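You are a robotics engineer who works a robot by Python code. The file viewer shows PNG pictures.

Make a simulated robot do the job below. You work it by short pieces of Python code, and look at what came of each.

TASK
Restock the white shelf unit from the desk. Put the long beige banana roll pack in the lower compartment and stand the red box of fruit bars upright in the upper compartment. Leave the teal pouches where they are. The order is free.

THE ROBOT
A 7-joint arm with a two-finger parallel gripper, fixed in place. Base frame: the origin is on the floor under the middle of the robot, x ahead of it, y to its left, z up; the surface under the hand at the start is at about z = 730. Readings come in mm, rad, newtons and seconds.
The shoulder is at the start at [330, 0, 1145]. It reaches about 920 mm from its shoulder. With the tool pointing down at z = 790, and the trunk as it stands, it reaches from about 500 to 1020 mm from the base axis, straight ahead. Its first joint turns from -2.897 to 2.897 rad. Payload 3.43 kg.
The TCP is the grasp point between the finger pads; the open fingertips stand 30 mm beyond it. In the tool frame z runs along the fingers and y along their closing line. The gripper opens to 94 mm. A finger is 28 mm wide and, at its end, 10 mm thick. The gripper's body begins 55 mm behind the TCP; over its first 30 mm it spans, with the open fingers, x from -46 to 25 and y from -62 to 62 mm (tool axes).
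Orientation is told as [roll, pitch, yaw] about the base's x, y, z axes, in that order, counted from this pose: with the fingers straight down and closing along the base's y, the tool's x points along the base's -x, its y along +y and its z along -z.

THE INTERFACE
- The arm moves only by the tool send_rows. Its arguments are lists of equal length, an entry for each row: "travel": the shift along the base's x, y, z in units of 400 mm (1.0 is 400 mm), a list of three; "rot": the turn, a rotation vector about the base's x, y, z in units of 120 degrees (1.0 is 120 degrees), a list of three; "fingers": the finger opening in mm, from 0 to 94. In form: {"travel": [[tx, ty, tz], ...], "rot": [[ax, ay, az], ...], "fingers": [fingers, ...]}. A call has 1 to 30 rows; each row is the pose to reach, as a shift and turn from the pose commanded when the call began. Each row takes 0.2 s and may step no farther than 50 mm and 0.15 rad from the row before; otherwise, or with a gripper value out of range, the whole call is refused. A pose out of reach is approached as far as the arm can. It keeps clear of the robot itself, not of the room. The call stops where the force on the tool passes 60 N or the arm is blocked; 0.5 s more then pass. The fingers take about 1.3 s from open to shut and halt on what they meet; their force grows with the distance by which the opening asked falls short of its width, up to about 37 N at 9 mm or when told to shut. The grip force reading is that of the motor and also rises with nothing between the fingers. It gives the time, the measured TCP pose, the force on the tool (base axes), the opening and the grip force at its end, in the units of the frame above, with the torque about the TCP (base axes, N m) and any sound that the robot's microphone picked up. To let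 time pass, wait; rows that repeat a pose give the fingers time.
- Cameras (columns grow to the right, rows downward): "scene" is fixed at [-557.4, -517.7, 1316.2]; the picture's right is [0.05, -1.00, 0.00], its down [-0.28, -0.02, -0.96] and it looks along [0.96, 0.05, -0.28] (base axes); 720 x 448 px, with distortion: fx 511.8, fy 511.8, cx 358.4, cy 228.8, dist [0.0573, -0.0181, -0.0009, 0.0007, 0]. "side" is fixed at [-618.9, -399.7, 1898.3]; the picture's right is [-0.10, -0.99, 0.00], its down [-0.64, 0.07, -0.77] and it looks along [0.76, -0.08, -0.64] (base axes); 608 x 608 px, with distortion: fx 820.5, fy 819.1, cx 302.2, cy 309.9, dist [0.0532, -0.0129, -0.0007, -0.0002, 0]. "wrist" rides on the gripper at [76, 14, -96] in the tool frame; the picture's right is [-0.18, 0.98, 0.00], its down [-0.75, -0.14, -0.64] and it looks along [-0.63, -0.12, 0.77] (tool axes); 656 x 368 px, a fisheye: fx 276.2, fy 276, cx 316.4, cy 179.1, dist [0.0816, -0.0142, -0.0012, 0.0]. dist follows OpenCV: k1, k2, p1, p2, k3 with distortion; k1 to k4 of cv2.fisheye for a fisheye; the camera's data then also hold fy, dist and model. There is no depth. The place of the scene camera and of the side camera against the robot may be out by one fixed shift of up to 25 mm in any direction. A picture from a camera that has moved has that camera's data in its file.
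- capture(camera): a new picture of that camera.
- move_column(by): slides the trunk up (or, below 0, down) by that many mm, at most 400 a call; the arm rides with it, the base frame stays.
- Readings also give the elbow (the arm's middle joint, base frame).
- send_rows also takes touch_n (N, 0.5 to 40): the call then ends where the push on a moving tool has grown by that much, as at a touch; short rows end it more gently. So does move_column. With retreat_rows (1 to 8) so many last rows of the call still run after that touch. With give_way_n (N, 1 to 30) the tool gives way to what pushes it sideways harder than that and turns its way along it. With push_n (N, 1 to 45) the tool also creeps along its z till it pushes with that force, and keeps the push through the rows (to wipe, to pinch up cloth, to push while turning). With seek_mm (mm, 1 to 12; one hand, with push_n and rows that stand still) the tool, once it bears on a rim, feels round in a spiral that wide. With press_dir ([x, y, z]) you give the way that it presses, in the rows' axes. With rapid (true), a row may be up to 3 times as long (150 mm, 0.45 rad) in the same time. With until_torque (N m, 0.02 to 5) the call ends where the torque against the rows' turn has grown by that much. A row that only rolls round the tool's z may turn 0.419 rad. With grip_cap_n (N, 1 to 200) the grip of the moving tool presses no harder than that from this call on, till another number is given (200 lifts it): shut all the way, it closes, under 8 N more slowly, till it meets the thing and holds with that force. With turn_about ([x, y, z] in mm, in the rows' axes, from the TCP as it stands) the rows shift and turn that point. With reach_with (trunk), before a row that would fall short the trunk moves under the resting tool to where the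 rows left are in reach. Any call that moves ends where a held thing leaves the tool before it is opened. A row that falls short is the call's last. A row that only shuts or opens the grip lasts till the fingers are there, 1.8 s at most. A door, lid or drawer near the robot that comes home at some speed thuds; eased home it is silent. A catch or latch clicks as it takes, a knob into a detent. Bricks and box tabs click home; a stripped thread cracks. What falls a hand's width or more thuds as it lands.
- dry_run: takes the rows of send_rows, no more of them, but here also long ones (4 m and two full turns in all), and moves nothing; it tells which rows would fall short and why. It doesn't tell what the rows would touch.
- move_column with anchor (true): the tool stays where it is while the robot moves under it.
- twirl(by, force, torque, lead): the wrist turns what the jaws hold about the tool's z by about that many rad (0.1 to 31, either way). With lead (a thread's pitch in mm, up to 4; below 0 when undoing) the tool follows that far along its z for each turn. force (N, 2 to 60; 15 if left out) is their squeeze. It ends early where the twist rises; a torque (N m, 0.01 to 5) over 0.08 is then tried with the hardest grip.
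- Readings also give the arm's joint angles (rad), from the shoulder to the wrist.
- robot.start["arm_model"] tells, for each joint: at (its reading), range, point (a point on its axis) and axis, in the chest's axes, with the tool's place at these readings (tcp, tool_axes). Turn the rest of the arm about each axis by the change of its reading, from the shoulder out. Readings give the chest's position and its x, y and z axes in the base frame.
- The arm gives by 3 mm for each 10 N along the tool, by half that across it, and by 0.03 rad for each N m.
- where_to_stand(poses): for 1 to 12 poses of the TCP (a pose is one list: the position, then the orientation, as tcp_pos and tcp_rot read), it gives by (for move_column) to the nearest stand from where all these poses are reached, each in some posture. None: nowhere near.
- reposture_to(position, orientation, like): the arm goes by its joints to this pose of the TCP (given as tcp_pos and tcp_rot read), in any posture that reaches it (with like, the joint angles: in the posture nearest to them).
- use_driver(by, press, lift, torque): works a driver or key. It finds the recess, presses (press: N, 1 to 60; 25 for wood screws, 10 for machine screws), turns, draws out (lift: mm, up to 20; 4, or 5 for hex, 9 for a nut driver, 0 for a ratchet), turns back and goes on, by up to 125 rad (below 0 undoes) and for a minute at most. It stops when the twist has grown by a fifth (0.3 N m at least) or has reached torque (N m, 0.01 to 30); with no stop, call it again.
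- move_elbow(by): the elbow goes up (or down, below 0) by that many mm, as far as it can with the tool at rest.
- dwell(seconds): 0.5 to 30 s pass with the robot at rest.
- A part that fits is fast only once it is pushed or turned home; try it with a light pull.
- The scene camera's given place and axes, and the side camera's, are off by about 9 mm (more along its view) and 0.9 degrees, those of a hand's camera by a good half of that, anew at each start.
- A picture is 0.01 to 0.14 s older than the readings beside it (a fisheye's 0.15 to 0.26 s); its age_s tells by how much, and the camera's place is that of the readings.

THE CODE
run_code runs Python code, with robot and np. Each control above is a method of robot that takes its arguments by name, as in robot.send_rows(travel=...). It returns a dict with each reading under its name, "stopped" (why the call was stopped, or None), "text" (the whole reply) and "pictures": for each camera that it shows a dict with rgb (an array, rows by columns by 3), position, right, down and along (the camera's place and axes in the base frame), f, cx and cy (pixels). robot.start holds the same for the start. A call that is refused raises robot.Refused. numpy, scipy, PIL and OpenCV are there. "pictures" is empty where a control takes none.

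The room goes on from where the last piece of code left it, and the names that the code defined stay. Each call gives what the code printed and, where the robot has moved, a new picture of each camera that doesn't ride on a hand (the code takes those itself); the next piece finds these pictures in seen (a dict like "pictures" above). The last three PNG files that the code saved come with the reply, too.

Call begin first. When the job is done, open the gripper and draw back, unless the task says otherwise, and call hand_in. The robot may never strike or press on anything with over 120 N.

Request:
begin()

```text
The code runs in /workdir/runs/start0.
t: 0.0
tcp_pos: [370.3, -401.4, 1295.4]
tcp_rot: [-0.001, 0.001, -0.002]
ft_force: [-0.2, 0.1, -1.1]
ft_torque: [-0.01, -0.01, 0.02]
width: 93.9
grip_force: 0.0
joint angles: [2.398, 2.059, -0.904, 1.799, 2.267, -2.011, -0.265]
elbow: [114.8, -238.7, 1341.9]
trunk travel left (down, up): [-340.0, 270.0]
chest position: [331.2, -0.9, 1144.3]
chest axes: [[1.0, 0.0, -0.0001], [0.0, 1.0, 0.0001], [0.0001, -0.0001, 1.0]]
at 0 s; pictures: scene, side
```

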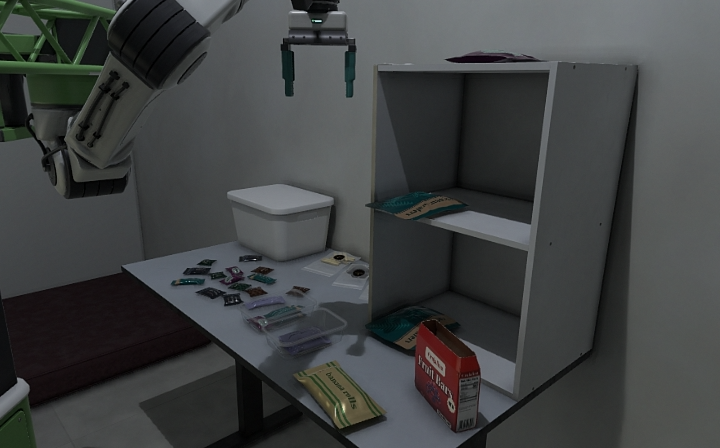

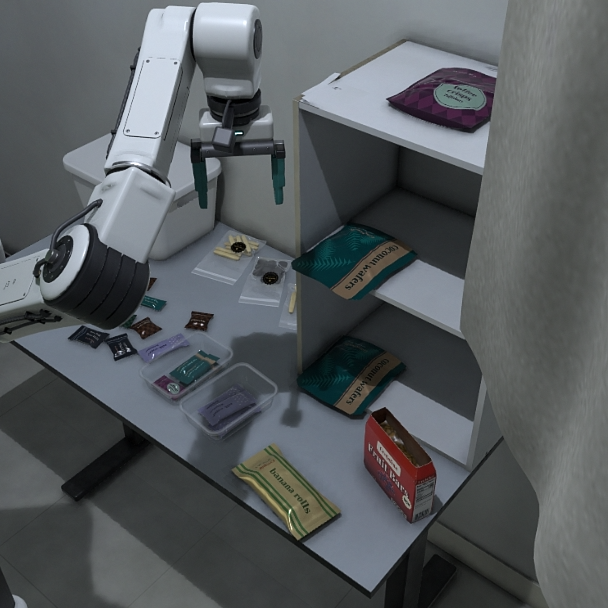

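```python
import numpy as np, cv2, os
from PIL import Image
s=robot.start
for k,v in s.items():
    if k!='pictures': print(k,v)
for c,p in s['pictures'].items():
    print(c,{k:v for k,v in p.items() if k!='rgb'})
w=robot.capture(camera='wrist')
print(w['text'])
print({k:v for k,v in w['pictures']['wrist'].items() if k!='rgb'})
def save(rgb,name,sc=2,crop=None,g=1.0):
    im=np.array(rgb)
    if crop: im=im[crop[1]:crop[3],crop[0]:crop[2]]
    if g!=1: im=(255*(im/255.)**g).astype(np.uint8)
    im=cv2.resize(im,None,fx=sc,fy=sc,interpolation=cv2.INTER_CUBIC)
    Image.fromarray(im).save(name)
save(s['pictures']['scene']['rgb'],'a.png',2.5,g=0.7)
save(s['pictures']['side']['rgb'],'b.png',2.5,g=0.8)
save(w['pictures']['wrist']['rgb'],'c.png',2,g=0.8)
```

```text
stopped None
text t: 0.0
tcp_pos: [370.3, -401.4, 1295.4]
tcp_rot: [-0.001, 0.001, -0.002]
ft_force: [-0.2, 0.1, -1.1]
ft_torque: [-0.01, -0.01, 0.02]
width: 93.9
grip_force: 0.0
joint angles: [2.398, 2.059, -0.904, 1.799, 2.267, -2.011, -0.265]
elbow: [114.8, -238.7, 1341.9]
trunk travel left (down, up): [-340.0, 270.0]
chest position: [331.2, -0.9, 1144.3]
chest axes: [[1.0, 0.0, -0.0001], [0.0, 1.0, 0.0001], [0.0001, -0.0001, 1.0]]
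t 0.0
tcp_pos [370.3, -401.4, 1295.4]
tcp_rot [-0.001, 0.001, -0.002]
ft_force [-0.2, 0.1, -1.1]
ft_torque [-0.01, -0.01, 0.02]
width 93.9
grip_force 0.0
joint angles [2.398, 2.059, -0.904, 1.799, 2.267, -2.011, -0.265]
elbow [114.8, -238.7, 1341.9]
trunk travel left (down, up) [-340.0, 270.0]
chest position [331.2, -0.9, 1144.3]
chest axes [[1.0, 0.0, -0.0001], [0.0, 1.0, 0.0001], [0.0001, -0.0001, 1.0]]
arm_model {'at': [2.39791, 2.05896, -0.9046, 1.79926, 2.26718, -2.0101, -0.26512], 'range': [[-2.86234, 2.86234], [-1.15192, 2.16421], [-2.56563, 2.56563], [0.03491, 2.56563], [-2.86234, 2.86234], [-2.00713, 2.00713], [-3.00197, 3.00197]], 'point': [[-0.1, 0.1, 100.2], [-0.1, 0.1, 0.2], [-72.4, -66.5, 52.4], [-213.3, -236.1, 194.7], [-138.7, -286.1, 261.3], [39.8, -401.5, 356.5], [39.8, -401.5, 286.5]], 'axis': [[0.0001, -0.0001, -1.0], [-0.677, 0.736, -0.0001], [-0.6501, -0.5979, 0.469], [-0.1471, 0.7045, 0.6943], [0.8734, -0.2369, 0.4255], [-0.2618, -0.9651, -0.0001], [0.0003, 0.0, -1.0]], 'slides': [False, False, False, False, False, False, False], 'tcp': [39.8, -401.5, 151.5], 'tool_axes': [[-1.0, -0.0002, -0.0003], [-0.0002, 1.0, 0.0], [0.0003, 0.0, -1.0]]}
scene {'position': array([-557.4, -517.7, 1316.2]), 'right': array([ 0.0543, -0.9985,  0.    ]), 'down': array([-0.2827, -0.0154, -0.9591]), 'along': array([ 0.9577,  0.0521, -0.2832]), 'f': 511.8, 'cx': 358.4, 'cy': 228.8, 'fy': 511.8, 'dist': array([ 0.0573, -0.0181, -0.0009,  0.0007,  0.    ]), 'model': 'radial', 'age_s': 0.026}
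wrist {'position': array([ 294.9, -388.1, 1392.1]), 'right': array([1.841e-01, 9.830e-01, 2.000e-04]), 'down': array([ 0.7529, -0.1412,  0.6427]), 'along': array([ 0.6318, -0.1182, -0.7661]), 'f': 276.2, 'cx': 316.4, 'cy': 179.1, 'fy': 276.0, 'dist': array([ 0.0816, -0.0142, -0.0012,  0.    ]), 'model': 'fisheye', 'age_s': 0.222}
side {'position': array([-618.9, -399.7, 1898.3]), 'right': array([-0.1019, -0.9948,  0.    ]), 'down': array([-0.6394,  0.0655, -0.7661]), 'along': array([ 0.7621, -0.078 , -0.6427]), 'f': 820.5, 'cx': 302.2, 'cy': 309.9, 'fy': 819.1, 'dist': array([ 0.0532, -0.0129, -0.0007, -0.0002,  0.    ]), 'model': 'radial', 'age_s': 0.021}
taken
{'position': array([ 294.9, -388.1, 1392.1]), 'right': array([1.841e-01, 9.830e-01, 2.000e-04]), 'down': array([ 0.7529, -0.1412,  0.6427]), 'along': array([ 0.6318, -0.1182, -0.7661]), 'f': 276.2, 'cx': 316.4, 'cy': 179.1, 'fy': 276.0, 'dist': array([ 0.0816, -0.0142, -0.0012,  0.    ]), 'model': 'fisheye', 'age_s': 0.222}
at 0 s; pictures: a.png, b.png, c.png
```

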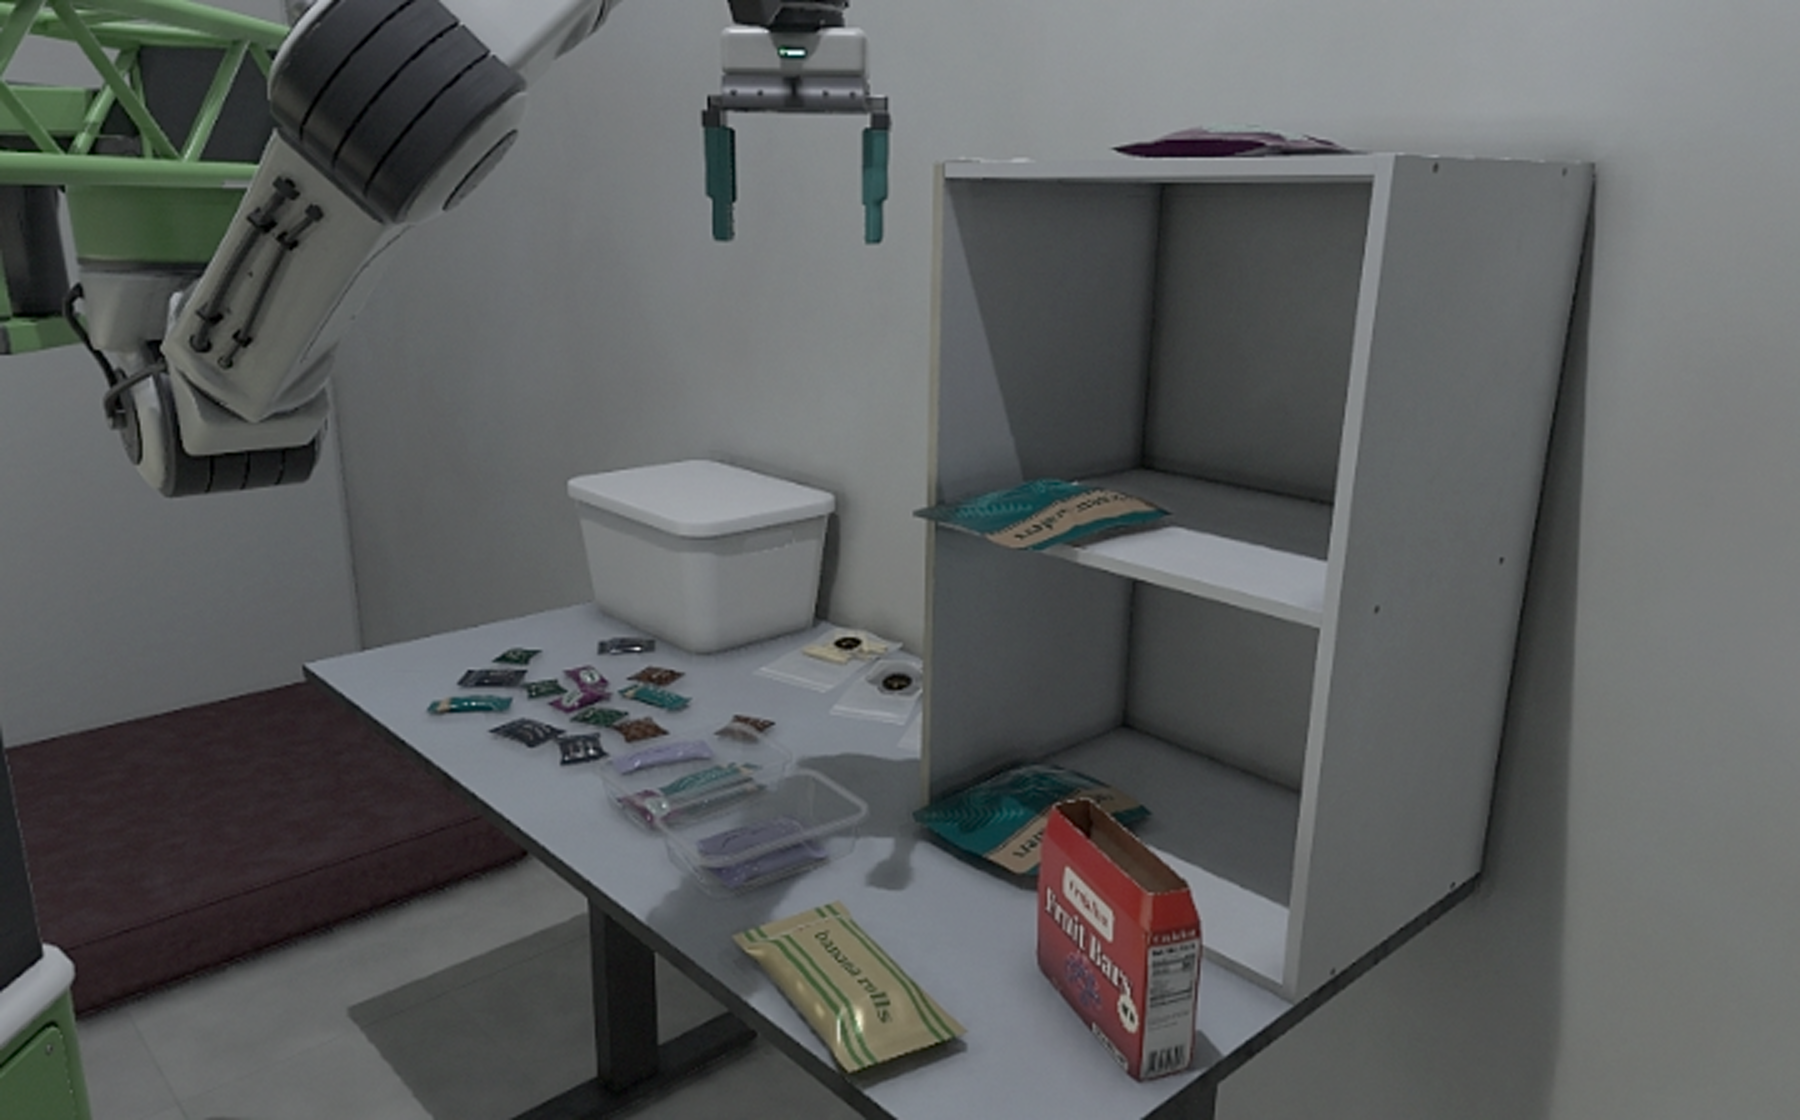

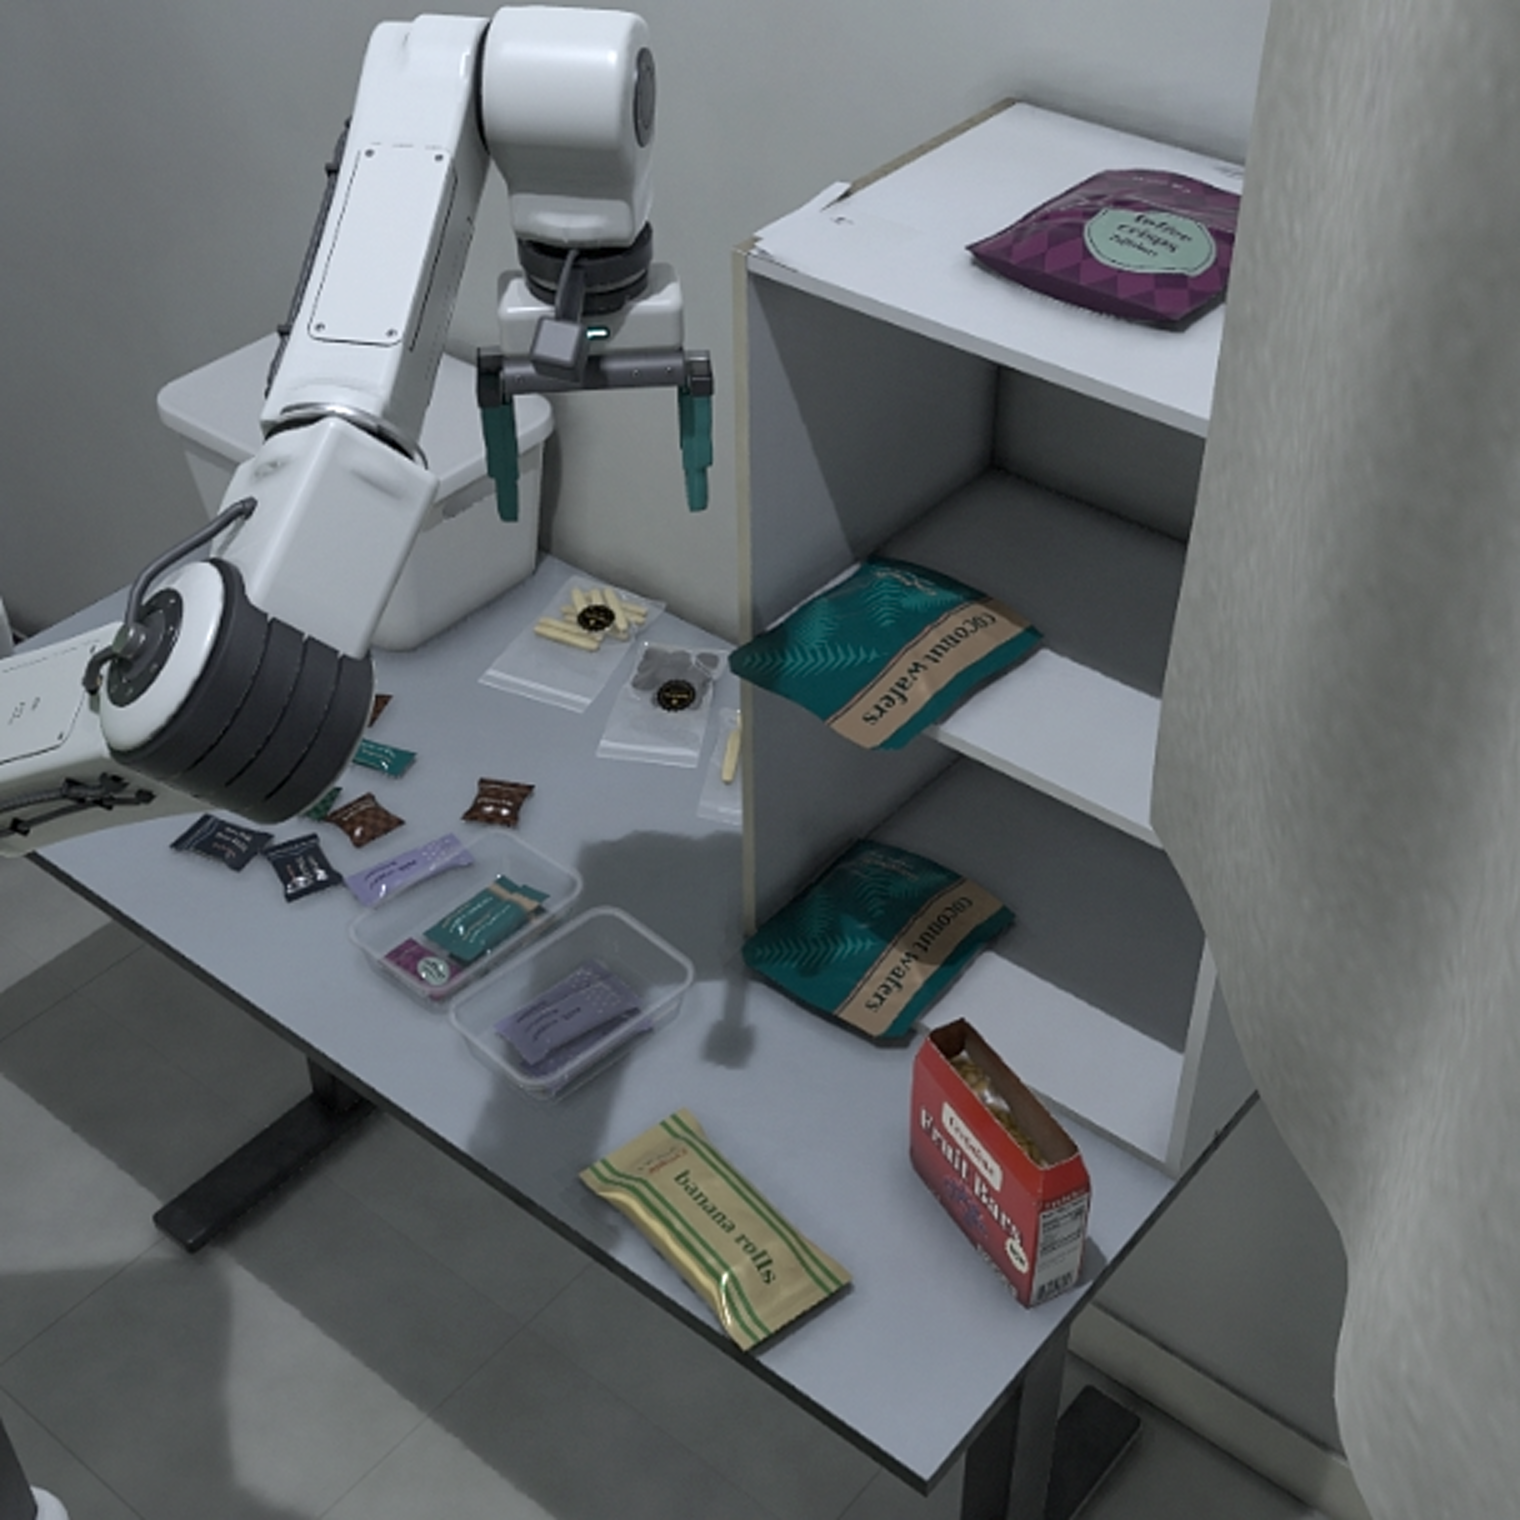

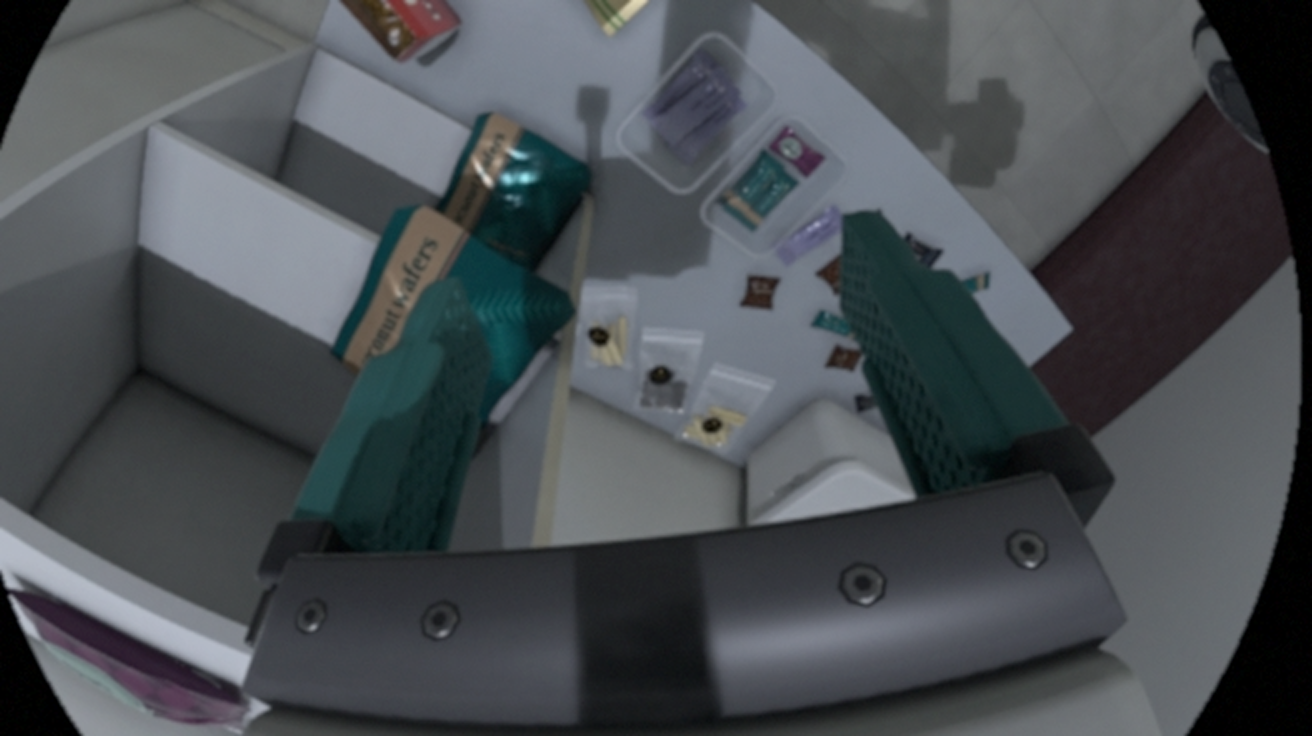

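```python
from scipy.spatial.transform import Rotation as Rot
def camR(p): return np.array([p['right'],p['down'],p['along']],float)
def K(p): return np.array([[p['f'],0,p['cx']],[0,p.get('fy',p['f']),p['cy']],[0,0,1.]])
def ray(p,uv):
    uv=np.array(uv,float).reshape(1,1,2)
    if p['model']=='fisheye':
        x=(uv[0,0,0]-p['cx'])/p['f'];y=(uv[0,0,1]-p['cy'])/p['fy'];rd=np.hypot(x,y);k=p['dist'];th=rd
        for i in range(20):
            f=th*(1+k[0]*th**2+k[1]*th**4+k[2]*th**6+k[3]*th**8)-rd
            th-=f/(1+3*k[0]*th**2+5*k[1]*th**4+7*k[2]*th**6+9*k[3]*th**8)
        d=np.array([x/rd*np.sin(th),y/rd*np.sin(th),np.cos(th)])
    else:
        n=cv2.undistortPoints(uv,K(p),np.array(p['dist'],float))[0,0]; d=np.array([n[0],n[1],1.])
    d=camR(p).T@d
    return np.array(p['position'],float),d/np.linalg.norm(d)
def proj(p,X):
    X=np.atleast_2d(np.array(X,float)); c=(X-p['position'])@camR(p).T
    if p['model']=='fisheye':
        r=np.hypot(c[:,0],c[:,1]);th=np.arctan2(r,c[:,2]);k=p['dist']
        rd=th*(1+k[0]*th**2+k[1]*th**4+k[2]*th**6+k[3]*th**8)
        return np.stack([p['cx']+p['f']*rd*c[:,0]/r,p['cy']+p['fy']*rd*c[:,1]/r],1)
    return cv2.projectPoints(c,np.zeros(3),np.zeros(3),K(p),np.array(p['dist'],float))[0][:,0]
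def tri(obs):
    A=np.zeros((3,3));b=np.zeros(3);rs=[ray(p,uv) for p,uv in obs]
    for o,d in rs:
        M=np.eye(3)-np.outer(d,d);A+=M;b+=M@o
    X=np.linalg.solve(A,b)
    return X,[round(float(np.linalg.norm(np.cross(X-o,d))),1) for o,d in rs]
def onz(p,uv,z):
    o,d=ray(p,uv);return o+d*(z-o[2])/d[2]
def U(x,y,sc=2.5,off=(0,0)): return ((x+.5)/sc-.5+off[0],(y+.5)/sc-.5+off[1])
np.set_printoptions(precision=1,suppress=True,linewidth=150)
S0=s['pictures']['scene'];D0=s['pictures']['side'];W0=w['pictures']['wrist']
F={'topFL':((936,163),(735,248)),'botFR':((1293,998),(1178,1178)),'midBL':((1143,468),(995,467)),
'ban1':((735,937),(580,1175)),'ban2':((840,902),(686,1108)),'ban3':((966,1031),(853,1283)),'ban4':((848,1072),(745,1350)),
'box1':((1141,1080),(1030,1307)),'box2':((1193,1070),(1078,1290)),'box3':((1037,965),(912,1160)),
'boxT1':((1057,803),(930,1033)),'boxT2':((1088,797),(964,1018)),'boxT3':((1188,886),(1080,1153)),'boxT4':((1150,895),(1043,1168)),
'tipL':((724,241),(508,520)),'tipR':((873,243),(697,511)),'pouchU1':((914,514),(730,660)),'pouchU2':((1171,513),(1044,635)),'pouchL1':((914,815),(742,953)),'pouchL2':((1152,815),(1016,917))}
for k,(a,b) in F.items():
    X,e=tri([(S0,U(*a)),(D0,U(*b))]);print(k,X,e,'w',proj(W0,X)[0]*2, 'z730',onz(S0,U(*a),730),onz(D0,U(*b),730))
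```

```text
topFL [ 535.9 -497.5 1340.8] [7.7, 7.7] w [486.6 737.5] z730 [-28592.6  -1229.2    730. ] [1809.2 -621.1  730. ]
botFR [ 266.1 -772.7  758.5] [13.1, 13.1] w [298.7  32.1] z730 [ 305.4 -771.1  730. ] [ 288.9 -796.   730. ]
midBL [ 734.9 -711.4 1052. ] [13.8, 13.8] w [418.6 501.3] z730 [2277.7 -913.1  730. ] [1255.5 -850.2  730. ]
ban1 [ 282.5 -361.4  786.2] [11.3, 11.3] w [657.5 -58.1] z730 [ 362.2 -334.5  730. ] [ 334.7 -370.1  730. ]
ban2 [ 334.7 -436.3  786.4] [12.4, 12.4] w [592.7   7.1] z730 [ 420.4 -415.4  730. ] [ 389.3 -450.5  730. ]
ban3 [ 178.4 -534.1  785.9] [11.0, 11.0] w [ 460.3 -118.5] z730 [ 249.8 -524.3  730. ] [ 222.6 -552.2  730. ]
ban4 [ 133.1 -459.7  787.1] [11.1, 11.1] w [ 524.2 -183.7] z730 [ 200.1 -442.5  730. ] [ 177.2 -473.7  730. ]
box1 [ 168.3 -649.6  760.3] [11.5, 11.5] w [363.  -88.2] z730 [ 203.8 -644.4  730. ] [ 191.5 -668.3  730. ]
box2 [ 178.4 -684.2  761.3] [10.9, 10.9] w [337.4 -68. ] z730 [ 216.7 -681.7  730. ] [ 201.8 -703.6  730. ]
box3 [ 294.4 -590.2  761.5] [13.5, 13.5] w [446.    4.2] z730 [ 335.9 -580.2  730. ] [ 323.9 -609.4  730. ]
boxT1 [ 291.8 -597.9  895.6] [10.5, 10.5] w [391.9  18.7] z730 [ 618.8 -614.7  730. ] [ 445.4 -643.1  730. ]
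boxT2 [ 303.1 -621.9  895.6] [11.2, 11.2] w [372.3  39.1] z730 [ 634.  -646.9  730. ] [ 458.3 -672.   730. ]
boxT3 [ 187.8 -674.9  890.9] [10.6, 10.6] w [283.8 -60.5] z730 [ 465.  -719.1  730. ] [ 318.2 -731.5  730. ]
boxT4 [ 180.  -650.   888.4] [10.7, 10.7] w [305.7 -79.7] z730 [ 447.6 -683.7  730. ] [ 307.3 -702.   730. ]
tipL [ 333.6 -357.  1286.2] [5.0, 5.0] w [822.7 139.9] z730 [16183.8  2595.1   730. ] [1204.2 -327.1  730. ]
tipR [ 333.6 -458.9 1285.4] [5.9, 5.9] w [355.4 227.8] z730 [15704.6   660.3   730. ] [1201.7 -523.8  730. ]
pouchU1 [ 494.3 -485.5 1060.1] [10.7, 10.7] w [550.3 289.2] z730 [1823.5 -421.3  730. ] [ 939.1 -534.1  730. ]
pouchU2 [ 501.3 -702.1 1061.4] [11.6, 11.6] w [309.2 342.9] z730 [1856.4 -912.1  730. ] [ 948.1 -838.9  730. ]
pouchL1 [ 485.6 -489.3  785.5] [13.4, 13.4] w [575.4 151.9] z730 [ 584.7 -472.6  730. ] [ 546.6 -507.5  730. ]
pouchL2 [ 517.2 -706.8  774.5] [14.4, 14.4] w [415.1 210.9] z730 [ 598.5 -706.1  730. ] [ 565.3 -734.5  730. ]
at 0 s; pictures: none, as the robot has not moved
```

```python
R0=np.diag([-1.,1,-1])
def rpy2R(r): return Rot.from_euler('xyz',r).as_matrix()@R0
def R2rpy(R): return Rot.from_matrix(R@R0.T).as_euler('xyz')
AM=s['arm_model'];q0=np.array(AM['at']);PT=np.array(AM['point']);AX=np.array(AM['axis']);AX/=np.linalg.norm(AX,axis=1)[:,None];RG=np.array(AM['range'])
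def rv(a,t):
    Kx=np.array([[0,-a[2],a[1]],[a[2],0,-a[0]],[-a[1],a[0],0]]);return np.eye(3)+np.sin(t)*Kx+(1-np.cos(t))*Kx@Kx
def fk(q,cz=1144.3):
    R=np.eye(3);t=np.array([331.2,-0.9,cz]);pts=[];axs=[];Rs=[]
    for i in range(7):
        pts.append(R@PT[i]+t);axs.append(R@AX[i])
        Ri=rv(AX[i],q[i]-q0[i]);t=t+R@(PT[i]-Ri@PT[i]);R=R@Ri;Rs.append(R)
    return R@np.array(AM['tcp'])+t,R@np.array(AM['tool_axes']).T,np.array(pts),np.array(axs)
def ik(p,R,qi,cz=1144.3,it=100,center=0.0):
    q=np.array(qi,float)
    for _ in range(it):
        P,Rc,pts,axs=fk(q,cz)
        e=np.r_[(p-P)/300,Rot.from_matrix(R@Rc.T).as_rotvec()]
        J=np.vstack([np.cross(axs,P-pts).T/300,axs.T])
        dq=J.T@np.linalg.solve(J@J.T+1e-3*np.eye(6),e)
        if center:
            m=(q-RG.mean(1))/((RG[:,1]-RG[:,0])/2);g=-center*m**5
            dq+=(np.eye(7)-np.linalg.pinv(J)@J)@g
        n=np.abs(dq).max()
        if n>0.3:dq*=0.3/n
        q=np.clip(q+dq,RG[:,0],RG[:,1])
        if n<1e-4:break
    P,Rc,_,_=fk(q,cz)
    return q,np.linalg.norm(P-p),Rot.from_matrix(R@Rc.T).magnitude()
ST={'r':s}
def cur(): r=ST['r'];return np.array(r['tcp_pos'],float),rpy2R(r['tcp_rot'])
def show(r):
    print('t',r['t'],'pos',r['tcp_pos'],'rot',r['tcp_rot'],'F',r['ft_force'],'T',r['ft_torque'],'w',r['width'],'gf',r['grip_force'],'stop',r['stopped']);print('   q',r['joint angles'],'elb',r['elbow'],'chest',r['chest position'])
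    for l in r['text'].split('\n'):
        if not any(l.startswith(k) for k in ['t:','tcp_','ft_','width','grip_force','joint angles','elbow','trunk travel','chest']): print('   >',l)
GW=[94.]
def rows(way,step=30,astep=0.09,g=None,hold=0,ease=True):
    p0,Rc0=cur();T=[];A=[];pp,Rp=p0,Rc0
    for p,R in way:
        p=np.array(p,float);R=Rp if R is None else R
        d=Rot.from_matrix(R@Rp.T).as_rotvec()
        n=max(1,int(np.ceil(max(np.linalg.norm(p-pp)/step,np.linalg.norm(d)/astep))))
        for i in range(1,n+1):
            f=i/n;pi=pp+(p-pp)*f;Ri=Rot.from_rotvec(d*f).as_matrix()@Rp
            T.append(((pi-p0)/400).tolist());A.append((Rot.from_matrix(Ri@Rc0.T).as_rotvec()/np.radians(120)).tolist())
        pp,Rp=p,R
    for i in range(hold):T.append(T[-1]);A.append(A[-1])
    return dict(travel=T,rot=A,fingers=[GW[0] if g is None else g]*len(T))
def go(p,R=None,step=30,astep=0.09,g=None,hold=0,quiet=False,**kw):
    if g is not None: GW[0]=g
    p0,Rc0=cur();p=np.array(p,float);R=Rc0 if R is None else R
    d=Rot.from_matrix(R@Rc0.T).as_rotvec()
    n=max(np.linalg.norm(p-p0)/step,np.linalg.norm(d)/astep);m=int(np.ceil(max(n,1e-6)/(28-hold)))
    for j in range(1,m+1):
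        r=robot.send_rows(**rows([(p0+(p-p0)*j/m,Rot.from_rotvec(d*j/m).as_matrix()@Rc0)],step,astep,None,hold if j==m else 0),**kw);ST['r']=r
        if r['stopped']:break
    if not quiet or r['stopped']:show(r)
    return r
def dry(way):
    rr=rows(way,step=45,astep=0.14)
    if len(rr['travel'])>30: rr=rows(way,step=100,astep=0.3)
    print(robot.dry_run(**rr)['text'])
def toolR(head,tilt,flip=False):
    # fingers lean by tilt (deg) from straight down toward heading head (deg); flip: camera on the upper/forward side
    R=Rot.from_euler('z',head,degrees=True).as_matrix()@Rot.from_euler('y',-tilt,degrees=True).as_matrix()@R0
    return R@np.diag([-1.,-1,1]) if flip else R
np.set_printoptions(precision=2,suppress=True,linewidth=150)
print(fk(q0)[:3]); print(fk(np.zeros(7)))
for p,R in [([300,-450,1100],toolR(0,0)),([250,-500,1050],toolR(-45,0)),([250,-450,1050],toolR(-90,0)),([250,-450,1100],toolR(-45,20))]:
    q,e,a=ik(np.array(p,float),R,q0,center=0.05);print(p,q,e,a,fk(q)[2][3]);dry([(p,R)])
```

```text
(array([ 371. , -402.4, 1295.8]), array([[-1., -0.,  0.],
       [-0.,  1.,  0.],
       [-0.,  0., -1.]]), array([[ 331.1,   -0.8, 1244.5],
       [ 331.1,   -0.8, 1144.5],
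       [ 258.8,  -67.4, 1196.7],
       [ 117.9, -237. , 1339. ],
       [ 192.5, -287. , 1405.6],
       [ 371. , -402.4, 1500.8],
       [ 371. , -402.4, 1430.8]]))
(array([331.21, -65.64, 239.39]), array([[-1.,  0.,  0.],
       [ 0.,  1., -0.],
       [-0., -0., -1.]]), array([[ 331.1 ,   -0.8 , 1244.5 ],
       [ 331.11,   -0.82, 1144.5 ],
       [ 331.12,   -0.76, 1033.2 ],
       [ 368.63,   -0.84,  773.47],
       [ 331.18,   -0.89,  668.13],
       [ 331.22,  -65.58,  444.39],
       [ 331.21,  -65.6 ,  374.39]]), array([[ 0., -0., -1.],
       [-0., -1.,  0.],
       [ 0., -0., -1.],
       [-0., -1.,  0.],
       [ 0., -0., -1.],
       [-0., -1.,  0.],
       [ 0., -0., -1.]]))
[300, -450, 1100] [ 2.57  1.79 -1.25  2.07  1.93 -1.74 -0.43] 1.3199798884150364e-06 4.761990236314242e-09 [  48.29 -225.16 1238.07]
every row is in reach
[250, -500, 1050] [ 2.58  1.75 -1.41  1.93  1.8  -1.66  0.16] 1.6458597659023273e-06 5.878822377255919e-09 [  43.69 -226.86 1217.76]
every row is in reach
[250, -450, 1050] [ 2.68  1.75 -1.36  2.11  1.83 -1.66  1.03] 7.952452560730506e-06 2.941384193967142e-08 [  21.38 -195.37 1217.2 ]
every row is in reach
[250, -450, 1100] [ 2.75  1.49 -1.05  2.2   1.73 -1.7   0.24] 2.1044741938589217e-05 6.389686126858895e-08 [  -0.34 -171.28 1131.96]
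every row is in reach
at 0 s; pictures: scene, side
```

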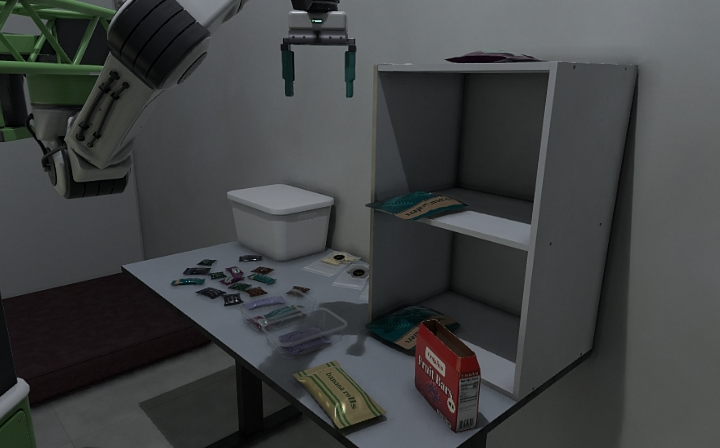

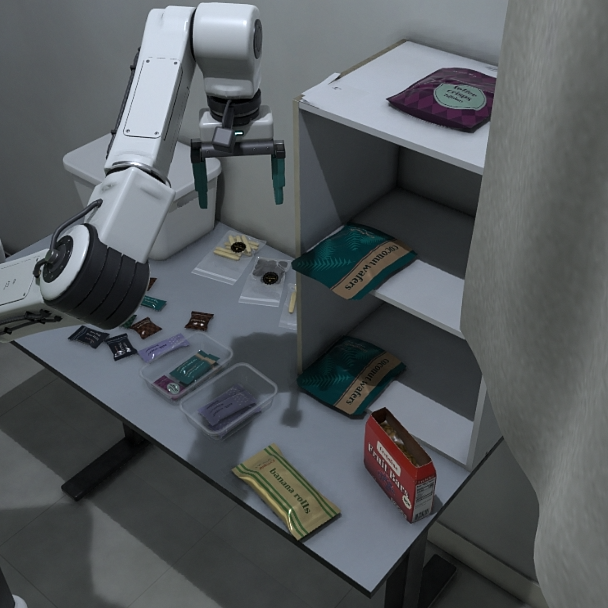

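```python
V=[dict(r=s,scene=S0,side=D0,wrist=W0)]
def snap(name=None,fixed=True,sc=2):
    v=dict(r=ST['r'])
    robot.dwell(seconds=0.5)
    for c in (['wrist','scene','side'] if fixed else ['wrist']): v[c]=robot.capture(camera=c)['pictures'][c]
    V.append(v)
    if name: save(v['wrist']['rgb'],name,sc,g=0.8)
    print('view',len(V)-1);return v
go([260,-450,1150],toolR(-10,0),step=25);snap('a.png')
go([200,-500,1030],toolR(-43,0),step=25);snap('b.png')
```

```text
t 2.1 pos [257.2, -450.4, 1149.7] rot [0.003, -0.005, -0.171] F [-0.2, -0.3, 0.4] T [0.01, -0.01, 0.02] w 93.9 gf 0.0 stop None
   q [2.621, 1.813, -1.143, 1.977, 1.981, -1.845, -0.363] elb [38.9, -207.2, 1250.8] chest [330.4, -0.9, 1145.3]
   > joints allow a turn about the tool's z of: [1.396, -2.618]
view 1
t 4.5 pos [202.7, -500.4, 1030.6] rot [-0.001, 0.004, -0.747] F [-0.1, 0.1, -0.3] T [0.01, 0.01, 0.05] w 93.9 gf 0.1 stop None
   q [2.642, 1.703, -1.424, 1.899, 1.745, -1.669, 0.023] elb [25.7, -209.1, 1197.9] chest [329.2, -0.2, 1143.6]
   > joints allow a turn about the tool's z of: [2.967, -2.967]
view 2
at 5 s; pictures: scene, side, a.png, b.png
```

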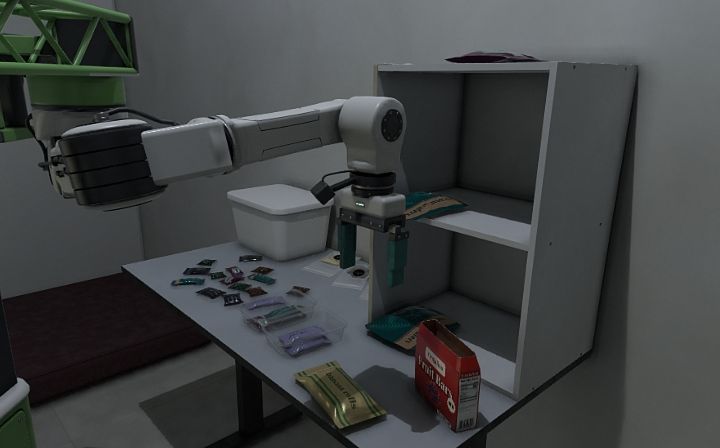

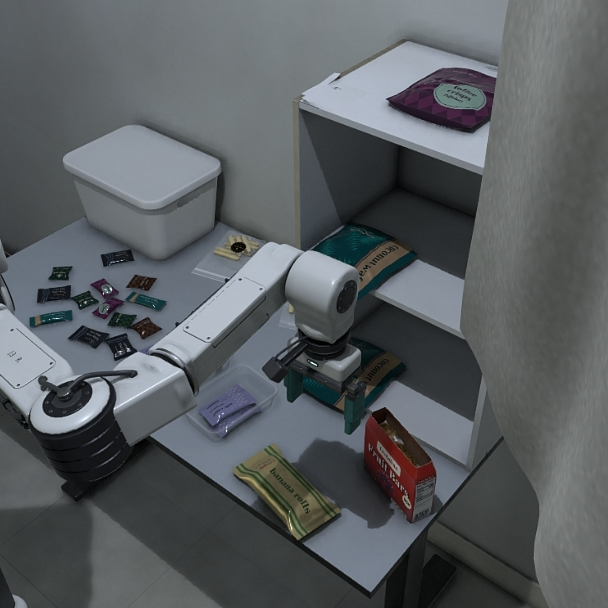

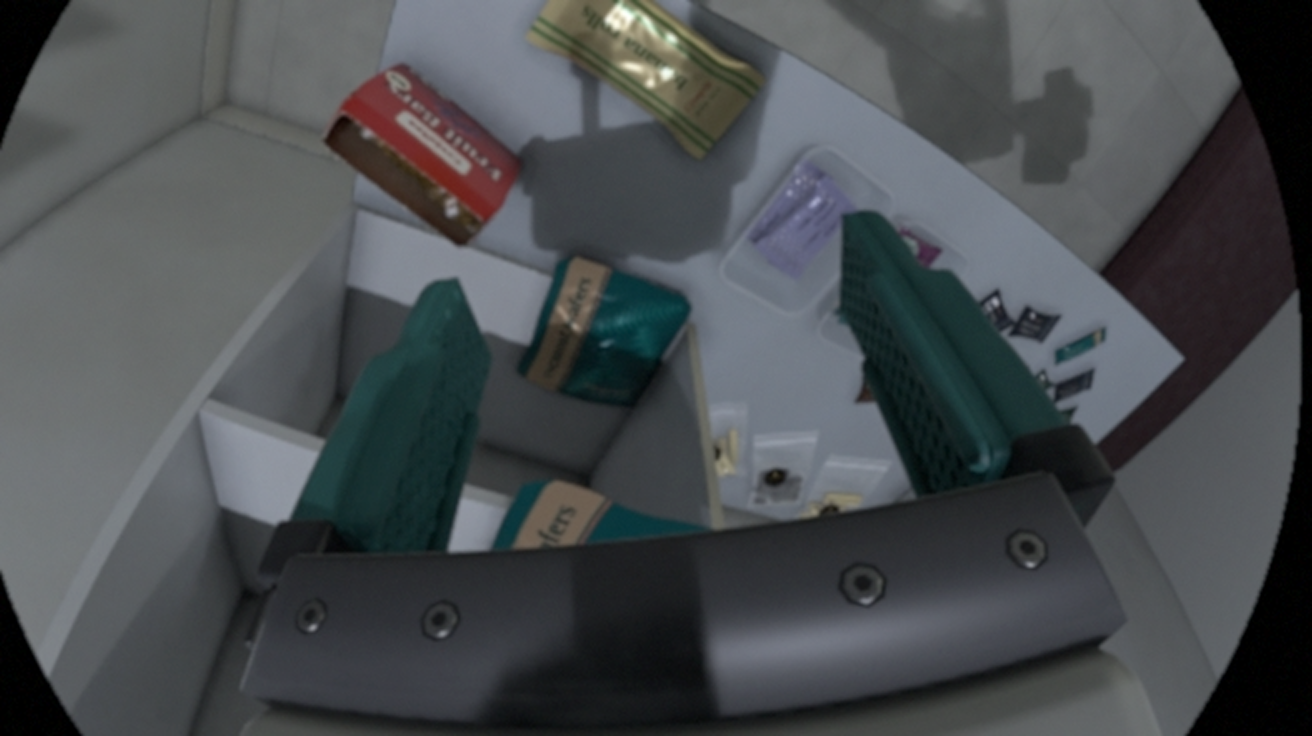

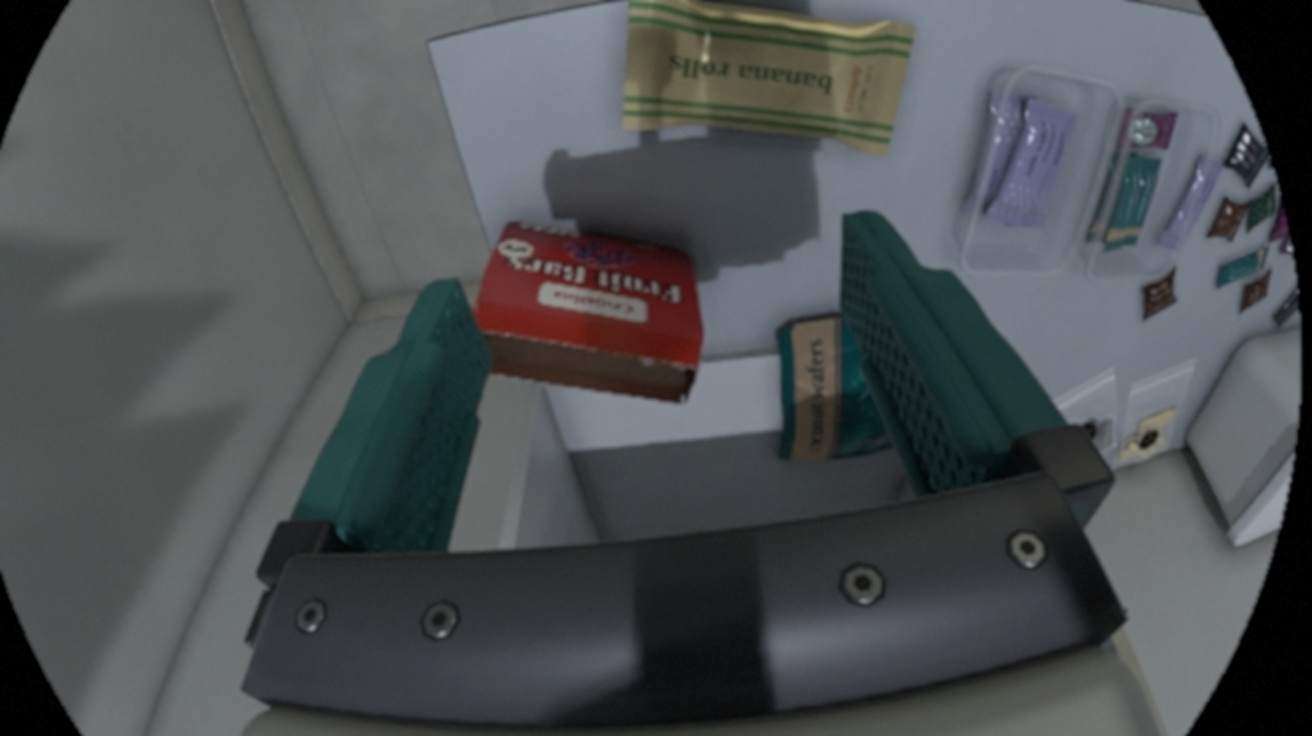

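```python
go([240,-480,980],toolR(-135,0),step=25,astep=0.12,hold=2);snap('a.png')
go([200,-400,920],toolR(-60,-10),step=25,astep=0.12,hold=2);snap('b.png')
go([250,-540,1000],toolR(45,0),step=25,astep=0.12,hold=2);snap('c.png')
```

```text
t 8.2 pos [240.4, -480.6, 979.7] rot [-0.008, 0.001, -2.361] F [0.3, 0.1, 0.2] T [0.02, 0.01, 0.01] w 93.9 gf 0.0 stop None
   q [2.635, 1.716, -1.564, 2.037, 1.705, -1.517, 1.758] elb [28.9, -210.6, 1197.9] chest [330.0, -0.8, 1145.7]
   > mean force: [-0.21, 0.24, 0.14]
   > joints allow a turn about the tool's z of: [1.222, -4.712]
view 3
t 11.6 pos [199.7, -399.3, 920.0] rot [0.009, 0.172, -1.042] F [0.3, 0.7, 0.0] T [-0.01, 0.02, 0.02] w 93.9 gf 0.1 stop None
   q [2.777, 1.616, -1.658, 2.206, 1.641, -1.623, 0.469] elb [-2.1, -166.1, 1160.5] chest [328.7, 0.1, 1146.9]
   > mean force: [-0.28, 0.23, 0.06]
   > joints allow a turn about the tool's z of: [2.443, -3.491]
view 4
t 16.0 pos [249.2, -539.0, 999.5] rot [0.002, 0.0, 0.781] F [0.2, -0.3, 0.3] T [-0.01, 0.02, 0.03] w 93.9 gf 0.0 stop None
   q [2.487, 1.649, -1.461, 1.799, 1.674, -1.662, -1.461] elb [57.4, -256.2, 1171.5] chest [330.6, 0.2, 1140.7]
   > mean force: [-0.27, -0.16, 0.41]
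   > joints allow a turn about the tool's z of: [4.538, -1.396]
view 5
at 17 s; pictures: scene, side, a.png, b.png, c.png
```

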